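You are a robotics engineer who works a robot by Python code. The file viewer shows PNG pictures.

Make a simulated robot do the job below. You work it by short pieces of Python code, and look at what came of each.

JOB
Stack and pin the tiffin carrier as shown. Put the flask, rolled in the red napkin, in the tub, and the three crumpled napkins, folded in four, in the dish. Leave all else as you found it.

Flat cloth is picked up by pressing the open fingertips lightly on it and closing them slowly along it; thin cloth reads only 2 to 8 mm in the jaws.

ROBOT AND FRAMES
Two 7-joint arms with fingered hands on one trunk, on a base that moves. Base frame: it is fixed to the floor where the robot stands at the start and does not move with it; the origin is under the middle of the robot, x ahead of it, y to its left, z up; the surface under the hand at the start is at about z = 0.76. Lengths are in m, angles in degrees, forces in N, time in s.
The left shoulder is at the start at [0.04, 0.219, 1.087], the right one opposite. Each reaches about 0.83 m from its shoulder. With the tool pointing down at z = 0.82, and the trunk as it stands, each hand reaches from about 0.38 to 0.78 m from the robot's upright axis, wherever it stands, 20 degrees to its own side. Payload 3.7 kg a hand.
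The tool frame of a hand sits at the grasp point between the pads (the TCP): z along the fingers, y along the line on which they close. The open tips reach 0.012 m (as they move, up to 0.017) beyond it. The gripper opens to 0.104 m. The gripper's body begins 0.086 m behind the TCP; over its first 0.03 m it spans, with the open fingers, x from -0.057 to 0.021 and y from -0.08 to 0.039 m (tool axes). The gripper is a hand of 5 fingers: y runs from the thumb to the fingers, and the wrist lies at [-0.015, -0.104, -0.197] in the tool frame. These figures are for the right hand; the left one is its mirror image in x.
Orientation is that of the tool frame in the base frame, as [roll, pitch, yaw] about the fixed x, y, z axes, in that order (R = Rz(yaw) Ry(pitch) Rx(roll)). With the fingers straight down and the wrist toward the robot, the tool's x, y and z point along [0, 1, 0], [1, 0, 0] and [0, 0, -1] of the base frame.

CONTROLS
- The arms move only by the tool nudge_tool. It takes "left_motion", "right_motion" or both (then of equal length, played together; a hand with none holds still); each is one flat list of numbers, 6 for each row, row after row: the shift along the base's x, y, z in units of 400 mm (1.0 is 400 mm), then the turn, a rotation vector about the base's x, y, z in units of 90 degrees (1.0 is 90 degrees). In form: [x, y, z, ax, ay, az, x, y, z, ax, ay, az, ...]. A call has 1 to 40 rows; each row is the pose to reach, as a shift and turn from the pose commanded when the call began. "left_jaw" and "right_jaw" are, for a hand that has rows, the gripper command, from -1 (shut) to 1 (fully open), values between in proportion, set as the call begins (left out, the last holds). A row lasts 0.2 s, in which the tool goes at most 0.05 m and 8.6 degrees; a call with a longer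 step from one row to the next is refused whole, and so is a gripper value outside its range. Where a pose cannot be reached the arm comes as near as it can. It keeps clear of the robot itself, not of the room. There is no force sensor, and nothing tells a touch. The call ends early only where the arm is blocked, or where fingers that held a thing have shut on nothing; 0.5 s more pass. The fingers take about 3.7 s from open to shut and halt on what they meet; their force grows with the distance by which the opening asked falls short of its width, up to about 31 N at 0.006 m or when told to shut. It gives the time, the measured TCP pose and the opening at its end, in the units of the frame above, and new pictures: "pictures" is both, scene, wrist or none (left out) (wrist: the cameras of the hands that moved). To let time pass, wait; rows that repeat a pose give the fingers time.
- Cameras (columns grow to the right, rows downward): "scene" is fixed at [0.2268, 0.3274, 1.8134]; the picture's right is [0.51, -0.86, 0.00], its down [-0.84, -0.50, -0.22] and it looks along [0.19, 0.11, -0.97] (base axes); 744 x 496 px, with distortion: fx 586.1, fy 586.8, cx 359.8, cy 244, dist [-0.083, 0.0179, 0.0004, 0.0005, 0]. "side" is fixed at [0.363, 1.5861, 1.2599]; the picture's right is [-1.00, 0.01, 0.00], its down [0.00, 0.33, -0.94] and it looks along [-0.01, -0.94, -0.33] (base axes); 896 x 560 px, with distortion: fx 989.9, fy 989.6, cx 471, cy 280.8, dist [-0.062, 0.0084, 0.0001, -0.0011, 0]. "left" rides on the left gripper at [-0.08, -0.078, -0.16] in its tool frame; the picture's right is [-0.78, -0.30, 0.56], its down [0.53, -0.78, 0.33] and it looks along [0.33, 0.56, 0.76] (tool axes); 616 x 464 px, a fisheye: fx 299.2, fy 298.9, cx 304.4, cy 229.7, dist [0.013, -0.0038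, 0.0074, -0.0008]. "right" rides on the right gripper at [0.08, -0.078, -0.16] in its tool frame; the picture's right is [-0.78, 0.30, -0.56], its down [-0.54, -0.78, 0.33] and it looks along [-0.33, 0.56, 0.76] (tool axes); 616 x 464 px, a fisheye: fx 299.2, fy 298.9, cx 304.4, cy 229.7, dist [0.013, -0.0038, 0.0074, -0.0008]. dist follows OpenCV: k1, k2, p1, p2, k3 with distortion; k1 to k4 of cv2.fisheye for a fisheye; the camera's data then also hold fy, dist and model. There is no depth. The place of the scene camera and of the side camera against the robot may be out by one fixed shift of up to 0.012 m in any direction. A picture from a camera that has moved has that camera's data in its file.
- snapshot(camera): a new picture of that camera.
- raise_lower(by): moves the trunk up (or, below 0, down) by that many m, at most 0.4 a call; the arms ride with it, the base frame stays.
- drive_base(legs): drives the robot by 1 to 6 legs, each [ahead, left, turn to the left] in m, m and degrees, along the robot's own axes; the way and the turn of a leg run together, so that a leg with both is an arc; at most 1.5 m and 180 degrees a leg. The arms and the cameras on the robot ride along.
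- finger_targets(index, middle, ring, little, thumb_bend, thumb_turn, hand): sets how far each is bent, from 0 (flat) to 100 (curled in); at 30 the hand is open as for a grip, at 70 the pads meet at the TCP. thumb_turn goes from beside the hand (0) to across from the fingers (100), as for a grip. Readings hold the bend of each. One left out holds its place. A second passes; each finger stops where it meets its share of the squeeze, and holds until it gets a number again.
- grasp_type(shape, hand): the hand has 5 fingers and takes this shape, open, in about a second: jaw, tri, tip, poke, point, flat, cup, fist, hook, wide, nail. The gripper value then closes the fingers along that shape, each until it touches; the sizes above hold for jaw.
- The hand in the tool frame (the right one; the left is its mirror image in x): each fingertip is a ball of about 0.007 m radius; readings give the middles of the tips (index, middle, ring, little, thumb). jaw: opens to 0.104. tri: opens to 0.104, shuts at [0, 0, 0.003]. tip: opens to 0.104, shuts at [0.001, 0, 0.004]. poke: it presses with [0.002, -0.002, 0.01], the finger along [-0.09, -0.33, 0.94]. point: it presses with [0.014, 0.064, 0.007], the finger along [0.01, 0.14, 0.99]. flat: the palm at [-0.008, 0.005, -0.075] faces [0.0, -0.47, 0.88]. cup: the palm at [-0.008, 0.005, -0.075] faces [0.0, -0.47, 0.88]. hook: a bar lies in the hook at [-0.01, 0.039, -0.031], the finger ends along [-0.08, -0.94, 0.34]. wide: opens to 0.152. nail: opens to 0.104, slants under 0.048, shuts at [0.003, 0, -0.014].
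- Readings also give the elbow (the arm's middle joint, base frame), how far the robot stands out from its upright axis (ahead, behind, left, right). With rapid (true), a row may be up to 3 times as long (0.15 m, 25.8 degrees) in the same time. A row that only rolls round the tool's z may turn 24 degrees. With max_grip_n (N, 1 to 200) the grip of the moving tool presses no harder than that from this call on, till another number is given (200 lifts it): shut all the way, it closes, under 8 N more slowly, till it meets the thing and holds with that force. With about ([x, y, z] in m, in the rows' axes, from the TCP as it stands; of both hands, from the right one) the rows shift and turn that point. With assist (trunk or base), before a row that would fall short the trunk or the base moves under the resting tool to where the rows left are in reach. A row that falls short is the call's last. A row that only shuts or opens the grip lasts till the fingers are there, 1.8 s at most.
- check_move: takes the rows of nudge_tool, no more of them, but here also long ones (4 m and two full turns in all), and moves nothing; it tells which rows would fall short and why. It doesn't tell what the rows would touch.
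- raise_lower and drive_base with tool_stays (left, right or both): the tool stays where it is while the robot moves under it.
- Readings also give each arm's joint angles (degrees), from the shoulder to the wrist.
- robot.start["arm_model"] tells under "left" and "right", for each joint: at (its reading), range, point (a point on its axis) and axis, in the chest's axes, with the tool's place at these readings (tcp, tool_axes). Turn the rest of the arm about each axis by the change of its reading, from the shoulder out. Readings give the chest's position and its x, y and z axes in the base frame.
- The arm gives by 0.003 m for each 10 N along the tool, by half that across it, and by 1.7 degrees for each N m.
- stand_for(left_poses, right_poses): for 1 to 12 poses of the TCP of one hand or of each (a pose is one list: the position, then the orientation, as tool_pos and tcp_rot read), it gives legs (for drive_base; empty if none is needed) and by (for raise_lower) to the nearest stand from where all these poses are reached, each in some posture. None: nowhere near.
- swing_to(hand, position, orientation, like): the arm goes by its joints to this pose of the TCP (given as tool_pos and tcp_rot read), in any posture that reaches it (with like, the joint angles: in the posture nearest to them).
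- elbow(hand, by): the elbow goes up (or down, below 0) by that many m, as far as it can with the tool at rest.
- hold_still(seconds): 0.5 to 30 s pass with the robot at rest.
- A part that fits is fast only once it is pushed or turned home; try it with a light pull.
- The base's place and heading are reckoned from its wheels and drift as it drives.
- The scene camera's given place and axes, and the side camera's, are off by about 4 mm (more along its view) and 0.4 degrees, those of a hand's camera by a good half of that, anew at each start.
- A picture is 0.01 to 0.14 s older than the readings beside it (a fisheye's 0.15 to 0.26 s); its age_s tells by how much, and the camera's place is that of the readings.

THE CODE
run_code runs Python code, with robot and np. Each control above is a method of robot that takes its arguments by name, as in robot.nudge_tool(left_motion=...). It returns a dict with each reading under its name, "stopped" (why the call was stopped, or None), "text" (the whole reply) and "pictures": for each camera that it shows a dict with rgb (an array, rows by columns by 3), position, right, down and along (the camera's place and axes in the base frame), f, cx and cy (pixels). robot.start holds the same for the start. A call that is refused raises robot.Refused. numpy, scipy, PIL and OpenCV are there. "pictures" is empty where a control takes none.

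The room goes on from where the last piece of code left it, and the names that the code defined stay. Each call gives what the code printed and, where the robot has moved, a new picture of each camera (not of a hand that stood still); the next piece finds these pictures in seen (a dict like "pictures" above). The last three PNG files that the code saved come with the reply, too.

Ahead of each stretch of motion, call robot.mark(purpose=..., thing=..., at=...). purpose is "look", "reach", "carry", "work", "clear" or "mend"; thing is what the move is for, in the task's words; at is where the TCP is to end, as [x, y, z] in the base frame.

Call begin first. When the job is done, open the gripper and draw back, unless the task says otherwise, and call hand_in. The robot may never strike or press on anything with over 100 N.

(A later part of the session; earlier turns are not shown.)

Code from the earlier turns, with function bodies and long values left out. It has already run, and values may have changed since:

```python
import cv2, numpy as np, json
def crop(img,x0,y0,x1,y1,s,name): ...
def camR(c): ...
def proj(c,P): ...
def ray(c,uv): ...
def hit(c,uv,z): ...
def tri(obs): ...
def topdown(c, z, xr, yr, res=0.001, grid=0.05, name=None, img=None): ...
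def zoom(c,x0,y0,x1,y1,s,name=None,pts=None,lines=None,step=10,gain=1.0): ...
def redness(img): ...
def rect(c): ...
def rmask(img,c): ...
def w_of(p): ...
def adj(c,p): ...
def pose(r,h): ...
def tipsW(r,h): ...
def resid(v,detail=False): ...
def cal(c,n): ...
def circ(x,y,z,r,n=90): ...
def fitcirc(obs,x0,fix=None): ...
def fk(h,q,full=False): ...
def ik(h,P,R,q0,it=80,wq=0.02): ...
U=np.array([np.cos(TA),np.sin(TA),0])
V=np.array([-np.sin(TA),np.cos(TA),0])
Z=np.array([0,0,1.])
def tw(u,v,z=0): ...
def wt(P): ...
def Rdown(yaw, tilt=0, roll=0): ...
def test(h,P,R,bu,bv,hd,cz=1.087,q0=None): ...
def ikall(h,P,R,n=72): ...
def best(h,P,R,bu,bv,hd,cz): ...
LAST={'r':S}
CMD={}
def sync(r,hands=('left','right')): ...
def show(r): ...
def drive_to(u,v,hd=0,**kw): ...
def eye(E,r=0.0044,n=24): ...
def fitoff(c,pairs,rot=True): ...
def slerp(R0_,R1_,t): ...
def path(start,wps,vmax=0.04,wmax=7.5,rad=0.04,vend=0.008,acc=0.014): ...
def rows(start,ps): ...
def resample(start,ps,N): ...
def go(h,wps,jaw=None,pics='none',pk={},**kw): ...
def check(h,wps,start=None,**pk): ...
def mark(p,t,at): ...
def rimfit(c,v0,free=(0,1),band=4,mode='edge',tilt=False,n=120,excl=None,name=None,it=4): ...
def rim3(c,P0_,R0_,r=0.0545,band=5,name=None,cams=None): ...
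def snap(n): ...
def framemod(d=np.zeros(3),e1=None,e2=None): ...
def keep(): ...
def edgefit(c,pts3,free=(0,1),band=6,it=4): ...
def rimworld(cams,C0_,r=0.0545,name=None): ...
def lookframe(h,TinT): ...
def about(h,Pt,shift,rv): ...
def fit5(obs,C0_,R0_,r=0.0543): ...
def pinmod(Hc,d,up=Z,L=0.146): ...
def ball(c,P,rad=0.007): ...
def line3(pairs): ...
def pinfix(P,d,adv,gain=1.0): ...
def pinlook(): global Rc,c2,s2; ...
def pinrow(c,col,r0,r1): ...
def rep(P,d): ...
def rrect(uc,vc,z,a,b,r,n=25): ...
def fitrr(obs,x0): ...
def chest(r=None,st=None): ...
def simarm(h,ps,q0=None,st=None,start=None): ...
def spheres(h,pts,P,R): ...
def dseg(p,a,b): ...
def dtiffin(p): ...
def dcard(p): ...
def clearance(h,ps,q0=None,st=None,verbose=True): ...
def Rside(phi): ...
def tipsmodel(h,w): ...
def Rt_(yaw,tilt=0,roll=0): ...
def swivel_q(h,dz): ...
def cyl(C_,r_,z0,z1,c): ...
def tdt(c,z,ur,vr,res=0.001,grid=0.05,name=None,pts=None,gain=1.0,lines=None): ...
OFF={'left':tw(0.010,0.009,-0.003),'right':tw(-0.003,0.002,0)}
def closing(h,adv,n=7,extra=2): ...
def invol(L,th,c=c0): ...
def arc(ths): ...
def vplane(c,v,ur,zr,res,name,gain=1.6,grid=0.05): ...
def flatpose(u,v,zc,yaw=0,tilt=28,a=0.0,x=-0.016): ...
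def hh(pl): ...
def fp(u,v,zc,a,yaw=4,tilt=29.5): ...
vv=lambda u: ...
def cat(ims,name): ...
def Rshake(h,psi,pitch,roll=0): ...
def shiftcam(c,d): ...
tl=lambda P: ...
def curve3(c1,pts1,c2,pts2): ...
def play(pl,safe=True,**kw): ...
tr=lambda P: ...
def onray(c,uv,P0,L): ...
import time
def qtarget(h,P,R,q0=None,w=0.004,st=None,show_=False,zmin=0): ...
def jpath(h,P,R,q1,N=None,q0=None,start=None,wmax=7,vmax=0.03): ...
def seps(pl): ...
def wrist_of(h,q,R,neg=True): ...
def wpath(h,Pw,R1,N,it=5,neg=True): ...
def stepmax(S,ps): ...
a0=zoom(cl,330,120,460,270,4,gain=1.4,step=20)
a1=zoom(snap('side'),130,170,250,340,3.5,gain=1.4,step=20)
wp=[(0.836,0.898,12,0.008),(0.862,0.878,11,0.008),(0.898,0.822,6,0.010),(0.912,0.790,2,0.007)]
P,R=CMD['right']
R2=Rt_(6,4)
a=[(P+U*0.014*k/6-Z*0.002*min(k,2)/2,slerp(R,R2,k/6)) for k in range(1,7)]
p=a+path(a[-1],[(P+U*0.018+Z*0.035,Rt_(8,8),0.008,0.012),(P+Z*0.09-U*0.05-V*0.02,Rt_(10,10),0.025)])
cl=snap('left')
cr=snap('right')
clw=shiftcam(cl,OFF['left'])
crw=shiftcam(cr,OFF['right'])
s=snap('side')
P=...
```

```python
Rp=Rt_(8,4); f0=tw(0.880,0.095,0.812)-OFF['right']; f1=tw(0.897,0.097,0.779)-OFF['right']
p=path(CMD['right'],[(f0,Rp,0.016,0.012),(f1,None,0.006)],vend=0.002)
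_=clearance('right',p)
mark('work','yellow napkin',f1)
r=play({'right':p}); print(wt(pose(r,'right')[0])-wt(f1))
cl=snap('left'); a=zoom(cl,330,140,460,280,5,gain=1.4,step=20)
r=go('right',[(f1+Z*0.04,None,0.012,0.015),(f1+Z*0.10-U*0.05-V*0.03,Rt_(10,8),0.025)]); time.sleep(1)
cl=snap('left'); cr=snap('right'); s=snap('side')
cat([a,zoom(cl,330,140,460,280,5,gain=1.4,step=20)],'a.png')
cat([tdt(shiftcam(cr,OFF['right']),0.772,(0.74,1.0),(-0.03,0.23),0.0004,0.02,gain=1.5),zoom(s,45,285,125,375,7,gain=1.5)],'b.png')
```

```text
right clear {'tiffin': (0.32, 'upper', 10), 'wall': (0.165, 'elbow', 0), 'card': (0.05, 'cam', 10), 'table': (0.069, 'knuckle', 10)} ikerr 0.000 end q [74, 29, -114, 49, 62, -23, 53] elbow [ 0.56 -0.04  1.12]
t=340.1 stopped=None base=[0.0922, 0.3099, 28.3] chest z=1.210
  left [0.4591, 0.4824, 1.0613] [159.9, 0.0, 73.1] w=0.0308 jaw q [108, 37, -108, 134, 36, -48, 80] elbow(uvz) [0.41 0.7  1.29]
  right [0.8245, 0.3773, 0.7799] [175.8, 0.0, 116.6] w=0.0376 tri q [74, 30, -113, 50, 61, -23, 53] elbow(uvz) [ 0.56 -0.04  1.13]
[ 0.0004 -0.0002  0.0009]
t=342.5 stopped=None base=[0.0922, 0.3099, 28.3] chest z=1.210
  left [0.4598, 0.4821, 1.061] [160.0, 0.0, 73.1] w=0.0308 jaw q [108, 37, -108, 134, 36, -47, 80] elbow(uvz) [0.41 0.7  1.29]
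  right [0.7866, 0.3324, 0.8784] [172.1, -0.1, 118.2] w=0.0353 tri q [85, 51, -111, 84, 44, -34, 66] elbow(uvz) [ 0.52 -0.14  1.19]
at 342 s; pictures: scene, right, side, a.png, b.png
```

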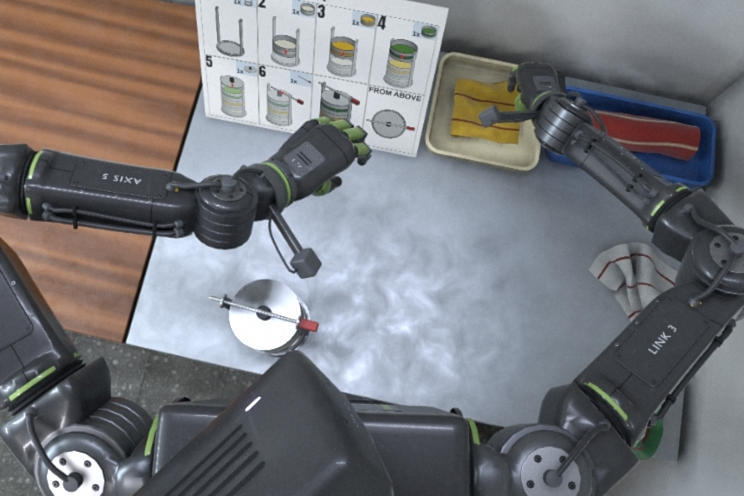

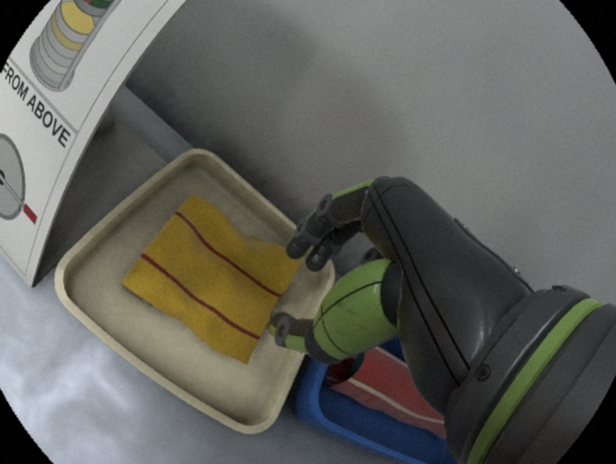

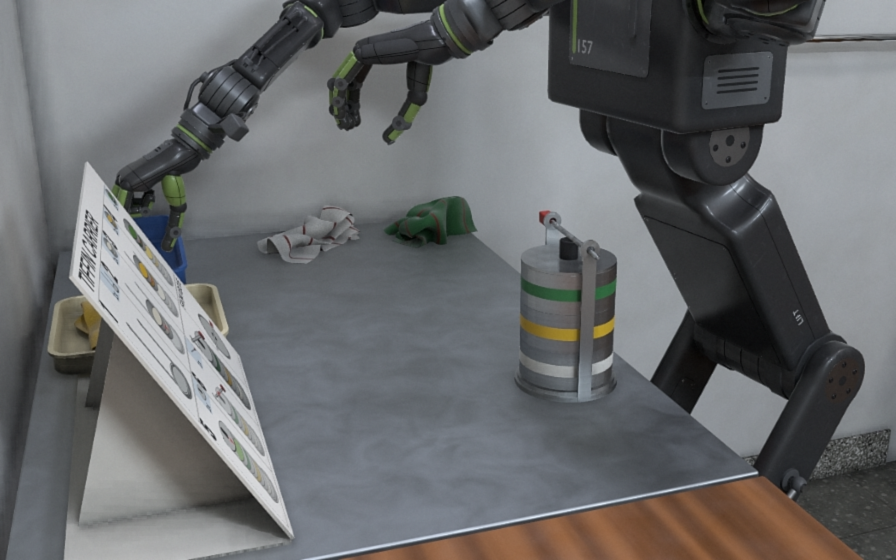

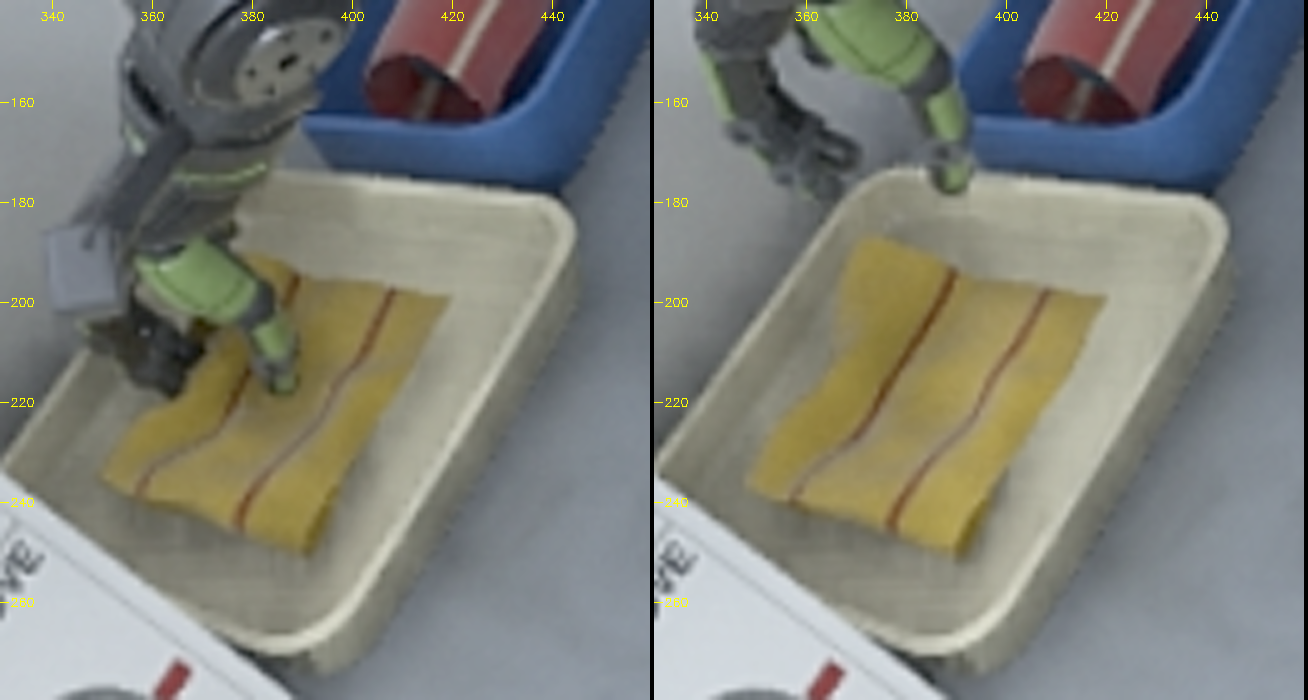

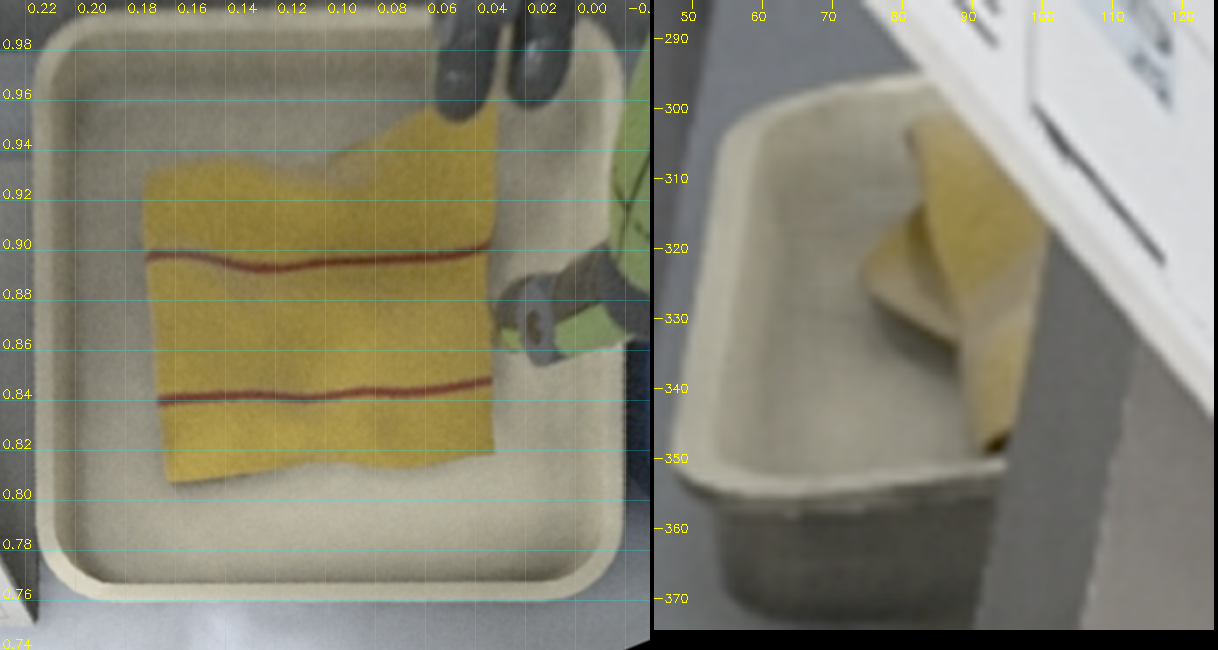

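```python
E=tw(0.615,-0.145,0.86)-OFF['right']
p=path(CMD['right'],[(tw(0.74,-0.04,0.89),Rt_(2,4),0.035,0.05),(E,Rt_(-12,0.8),0.03)])
res,sim=clearance('right',p); print(np.round([x[0] for x in sim[::3]]).astype(int))
mark('reach','white napkin',tw(0.62,-0.15,0.77))
r=play({'right':p},jaw={'right':0.036/0.052-1})
cr=snap('right'); s=snap('side'); cl=snap('left'); c=snap('scene')
tdt(cr,0.761,(0.47,0.70),(-0.35,-0.09),0.0003,0.02,'a.png',gain=1.5)
cat([zoom(s,250,195,370,275,6,gain=1.4),zoom(cl,510,70,615,160,5.5,gain=1.3)],'b.png')
```

```text
right clear {'tiffin': (0.36, 'upper', 0), 'wall': (0.016, 'elbow', 10), 'card': (0.135, 'knuckle', 0), 'table': (0.149, 'knuckle', 10)} ikerr 0.000 end q [84, 99, -117, 120, 30, -42, 75] elbow [ 0.29 -0.27  1.2 ]
[[  86   53 -111   88   43  -36   67]
 [  88   70 -113  104   40  -41   69]
 [  87   84 -114  114   36  -43   71]
 [  84   97 -117  119   31  -42   75]]
t=345.1 stopped=None base=[0.0922, 0.3099, 28.3] chest z=1.209
  left [0.4599, 0.4817, 1.061] [160.0, 0.0, 73.1] w=0.0308 jaw q [108, 37, -109, 134, 37, -47, 80] elbow(uvz) [0.41 0.7  1.29]
  right [0.6328, 0.0579, 0.859] [179.2, 0.1, 96.5] w=0.0353 tri q [82, 98, -115, 119, 30, -41, 75] elbow(uvz) [ 0.29 -0.26  1.21]
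at 345 s; pictures: scene, right, side, a.png, b.png
```

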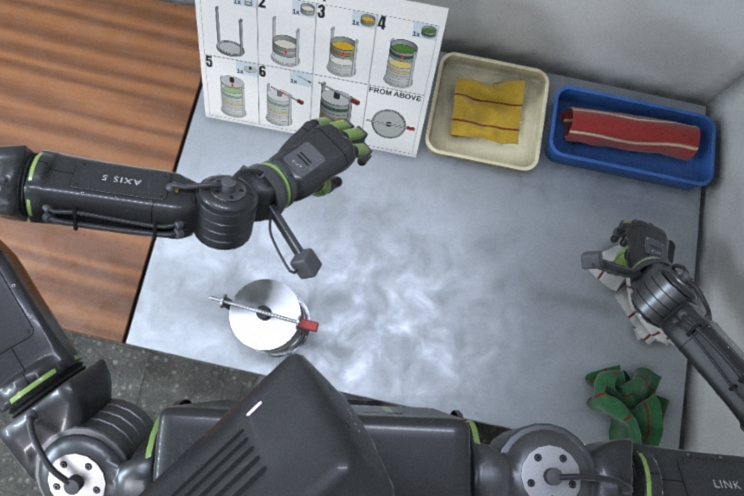

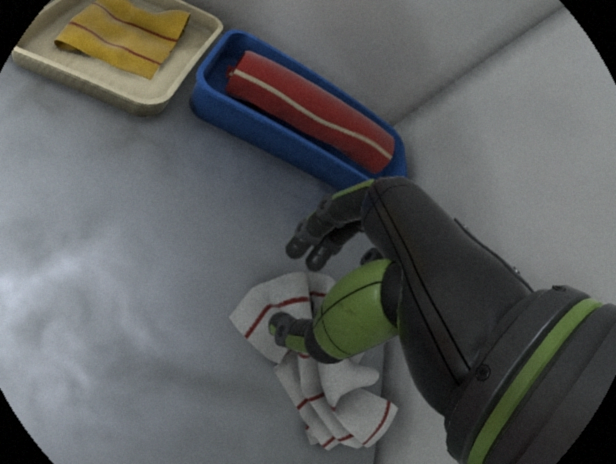

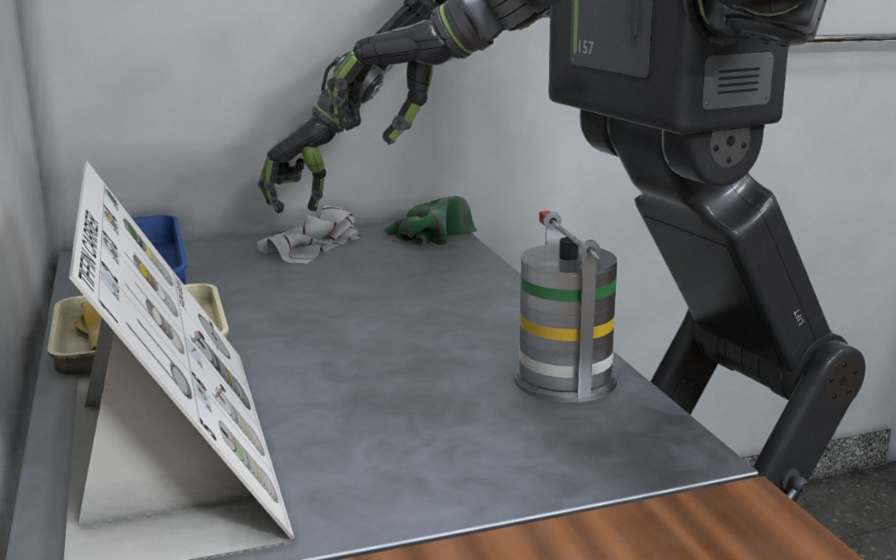

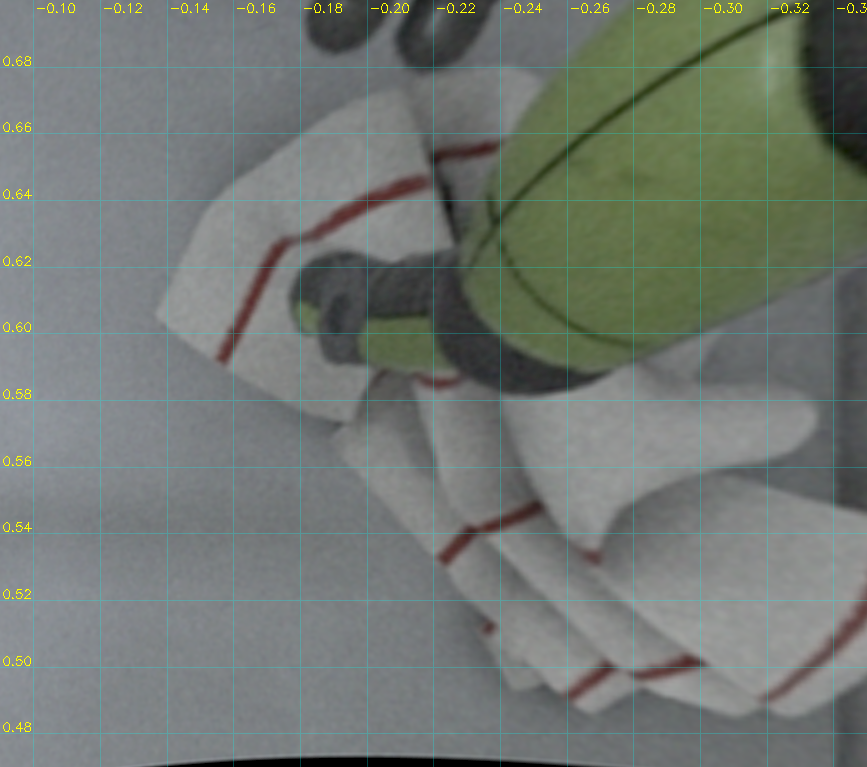

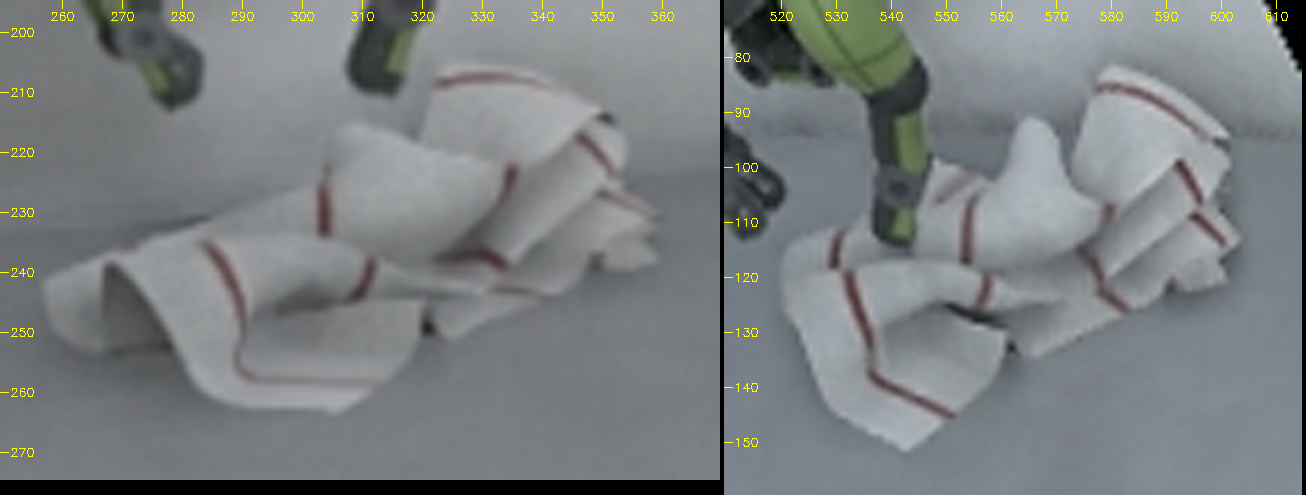

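```python
Wt=hit(cr,(229.5,318),0.761); print(wt(Wt))
yaw=-27; RR=Rt_(yaw,0.9); d=RR[:,1].copy(); d[2]=0; x=RR[:,0]
G=Wt+d*(0.008+0.0245)-x*0.013; G[2]=0.7665
p=path(CMD['right'],[(G+Z*0.03,RR,0.014,0.012),(G+Z*0.008,None,0.007,0.003),(G,None,0.004)],vend=0.002)
res,sim=clearance('right',p)
mark('reach','white napkin',G)
r=play({'right':p},jaw={'right':0.034/0.052-1})
print(wt(pose(r,'right')[0])-wt(G),np.round([wt(t) for t in tipsW(r,'right')],4))
cr=snap('right'); s=snap('side'); cat([zoom(cr,210,190,390,380,3.8,gain=1.6,step=20),zoom(s,250,195,370,285,6,gain=1.4)],'a.png')
```

```text
[ 0.6045 -0.1376  0.761 ]
right clear {'tiffin': (0.381, 'cam', 0), 'wall': (0.017, 'elbow', 0), 'card': (0.331, 'cam', 10), 'table': (0.056, 'knuckle', 10)} ikerr 0.000 end q [75, 83, -126, 106, 12, -45, 113] elbow [ 0.37 -0.25  1.18]
t=347.5 stopped=None base=[0.0922, 0.3099, 28.3] chest z=1.209
  left [0.458, 0.4824, 1.0617] [159.9, 0.0, 73.1] w=0.0308 jaw q [108, 37, -109, 134, 37, -47, 80] elbow(uvz) [0.41 0.7  1.29]
  right [0.6477, 0.0434, 0.7734] [179.1, 0.0, 81.4] w=0.0350 tri q [73, 84, -122, 106, 14, -44, 111] elbow(uvz) [ 0.37 -0.25  1.18]
[0.0007 0.0007 0.0069] [[ 0.6531 -0.1659  0.7699]
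 [ 0.6452 -0.1819  0.7701]
 [ 0.6101 -0.1822  0.8277]
 [ 0.6035 -0.1912  0.8352]
 [ 0.6054 -0.1518  0.7691]]
at 348 s; pictures: scene, right, side, a.png
```

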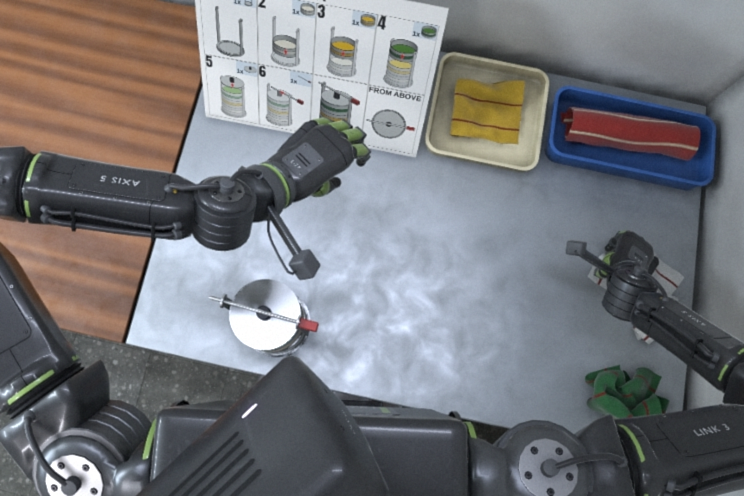

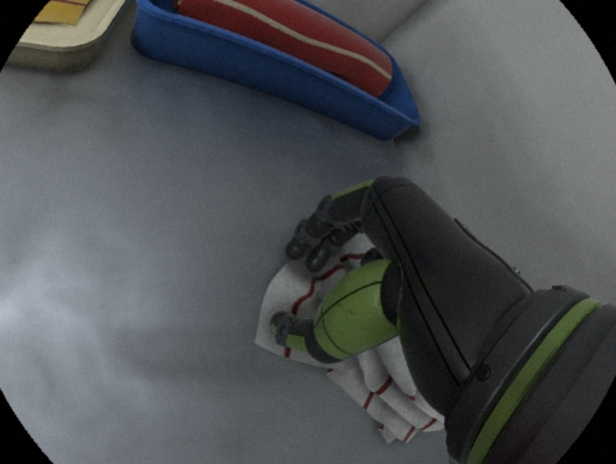

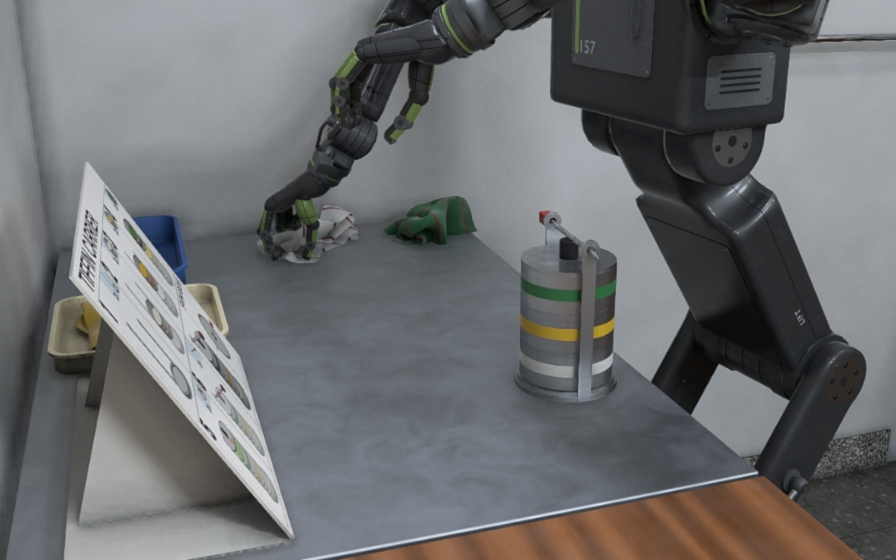

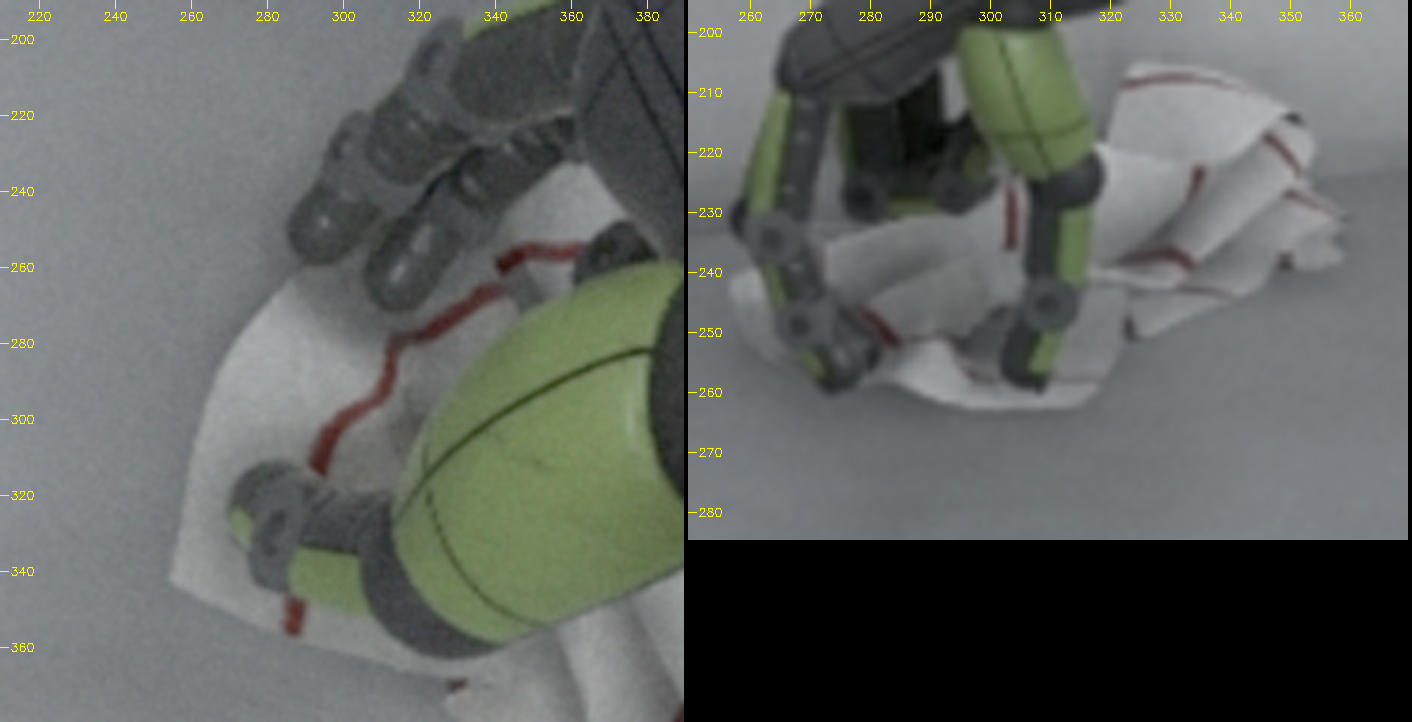

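```python
r=play({'right':closing('right',0.004,n=7,extra=3)},jaw={'right':-1},max_grip_n=20,quiet=True)
print(r['right_bend'],r['right_fingertips'])
cr=snap('right'); s=snap('side'); cat([zoom(cr,210,190,390,380,3.8,gain=1.6,step=20),zoom(s,250,195,370,285,6,gain=1.4)],'a.png')
```

```text
[72.0, 73.0, 100.0, 100.0, 64.0, 100.0] [[0.0092, -0.0051, 0.0015], [-0.0085, -0.0029, 0.0023], [-0.0247, -0.004, -0.0656], [-0.0375, -0.0062, -0.0696], [0.0014, -0.0102, 0.0014]]
at 351 s; pictures: scene, right, side, a.png
```

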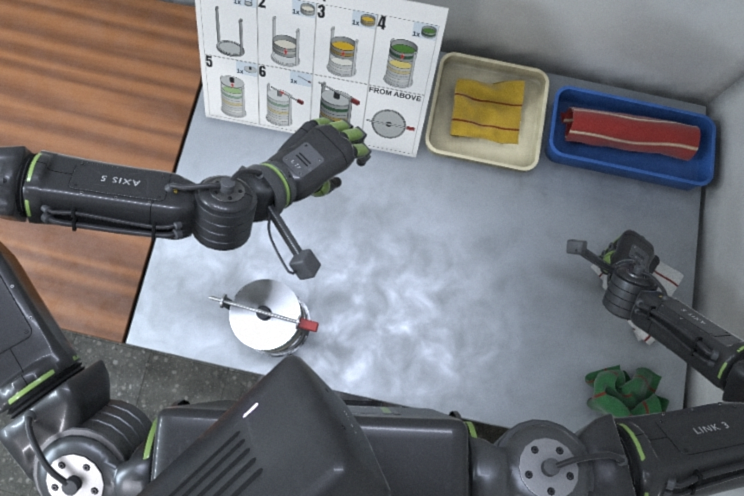

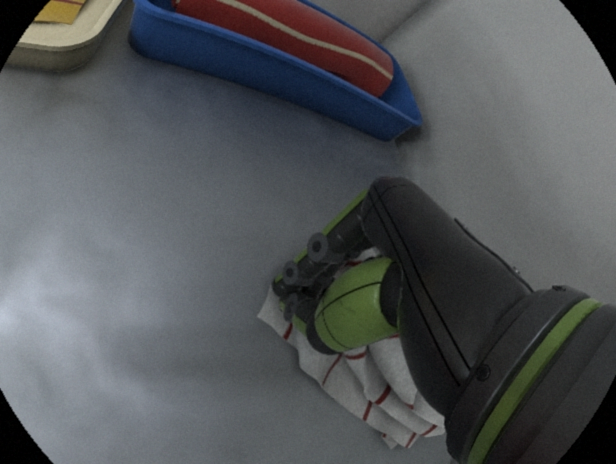

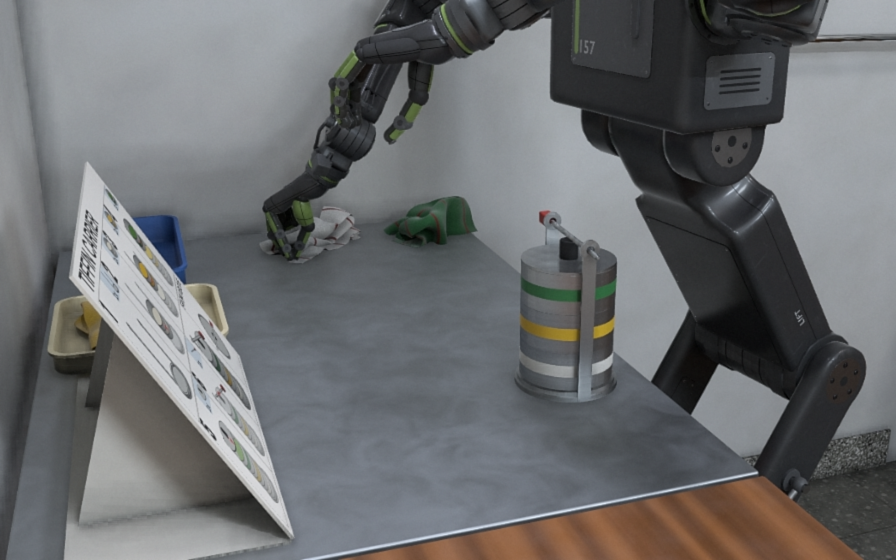

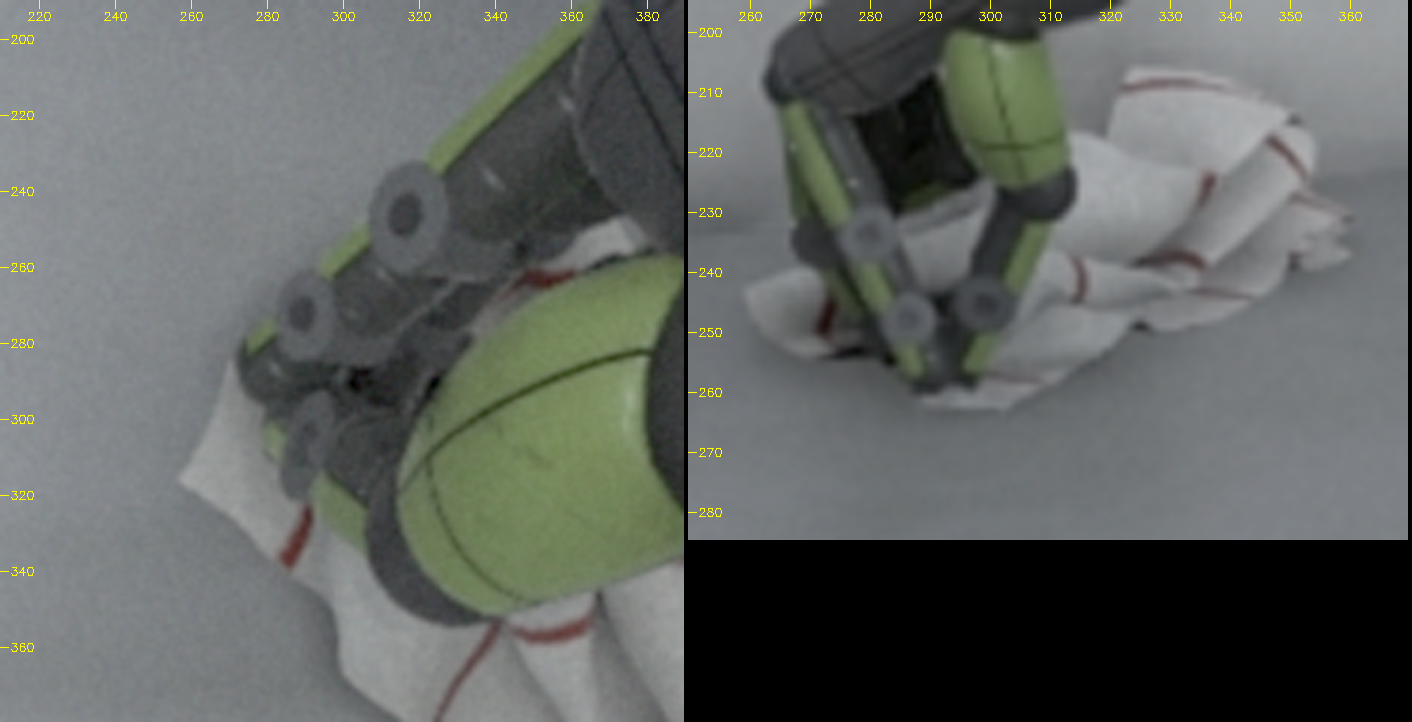

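```python
P,R=CMD['right']; mark('carry','white napkin',P+Z*0.04)
r=go('right',[(P+Z*0.04,None,0.009)],quiet=True)
print(r['right_bend'],r['right_fingertips'])
cr=snap('right'); s=snap('side'); cat([zoom(cr,210,190,390,380,3.8,gain=1.6,step=20),zoom(s,250,195,370,285,6,gain=1.4)],'a.png')
```

```text
[72.0, 73.0, 100.0, 100.0, 64.0, 100.0] [[0.0089, -0.0038, 0.0018], [-0.0085, -0.0029, 0.0023], [-0.0247, -0.004, -0.0656], [-0.0375, -0.0062, -0.0696], [0.0014, -0.0102, 0.0014]]
at 353 s; pictures: scene, right, side, a.png
```

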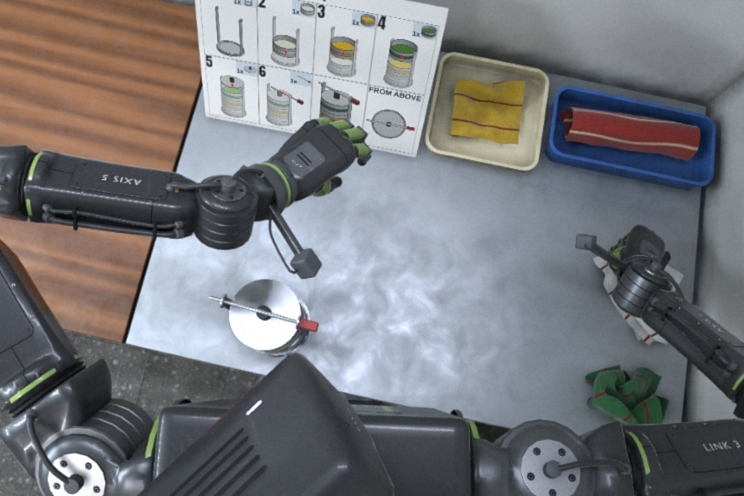

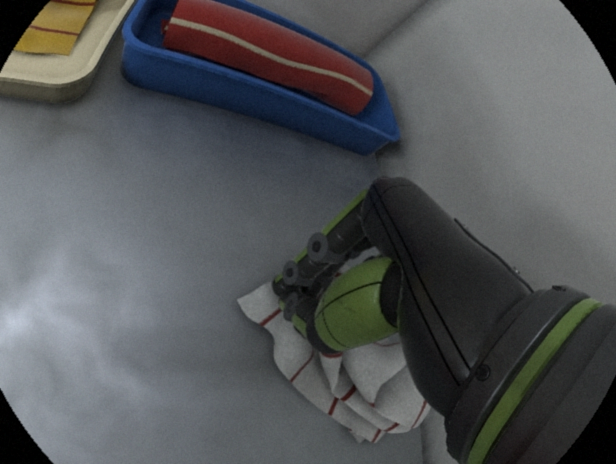

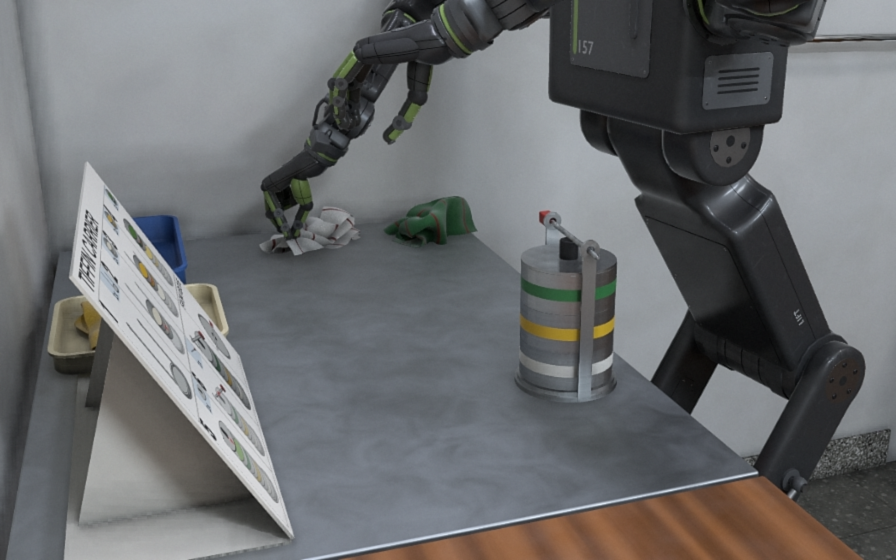

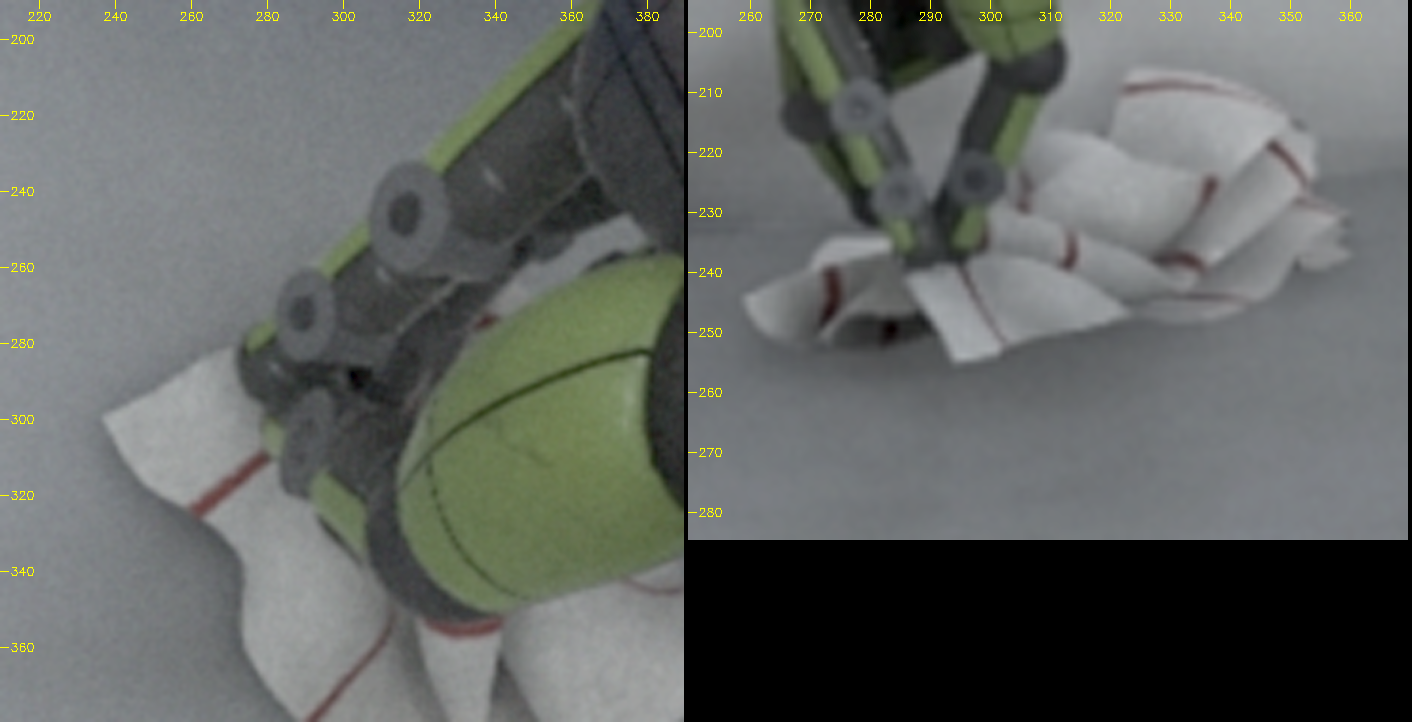

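```python
import inspect
r=LAST['r']
for h in ['left','right']:
    P,R=CMD[h]
    print(h, wt(P).round(4))
s=snap('scene'); sd=snap('side'); rc=snap('right')
from PIL import Image
Image.fromarray(s['rgb']).resize((1488,992)).save('a.png')
Image.fromarray(sd['rgb']).resize((1344,840)).save('b.png')
Image.fromarray(rc['rgb']).resize((1232,928)).save('c.png')
```

```text
left [0.5876 0.3124 1.0617]
right [ 0.6311 -0.1657  0.8065]
at 353 s; pictures: a.png, b.png, c.png
```

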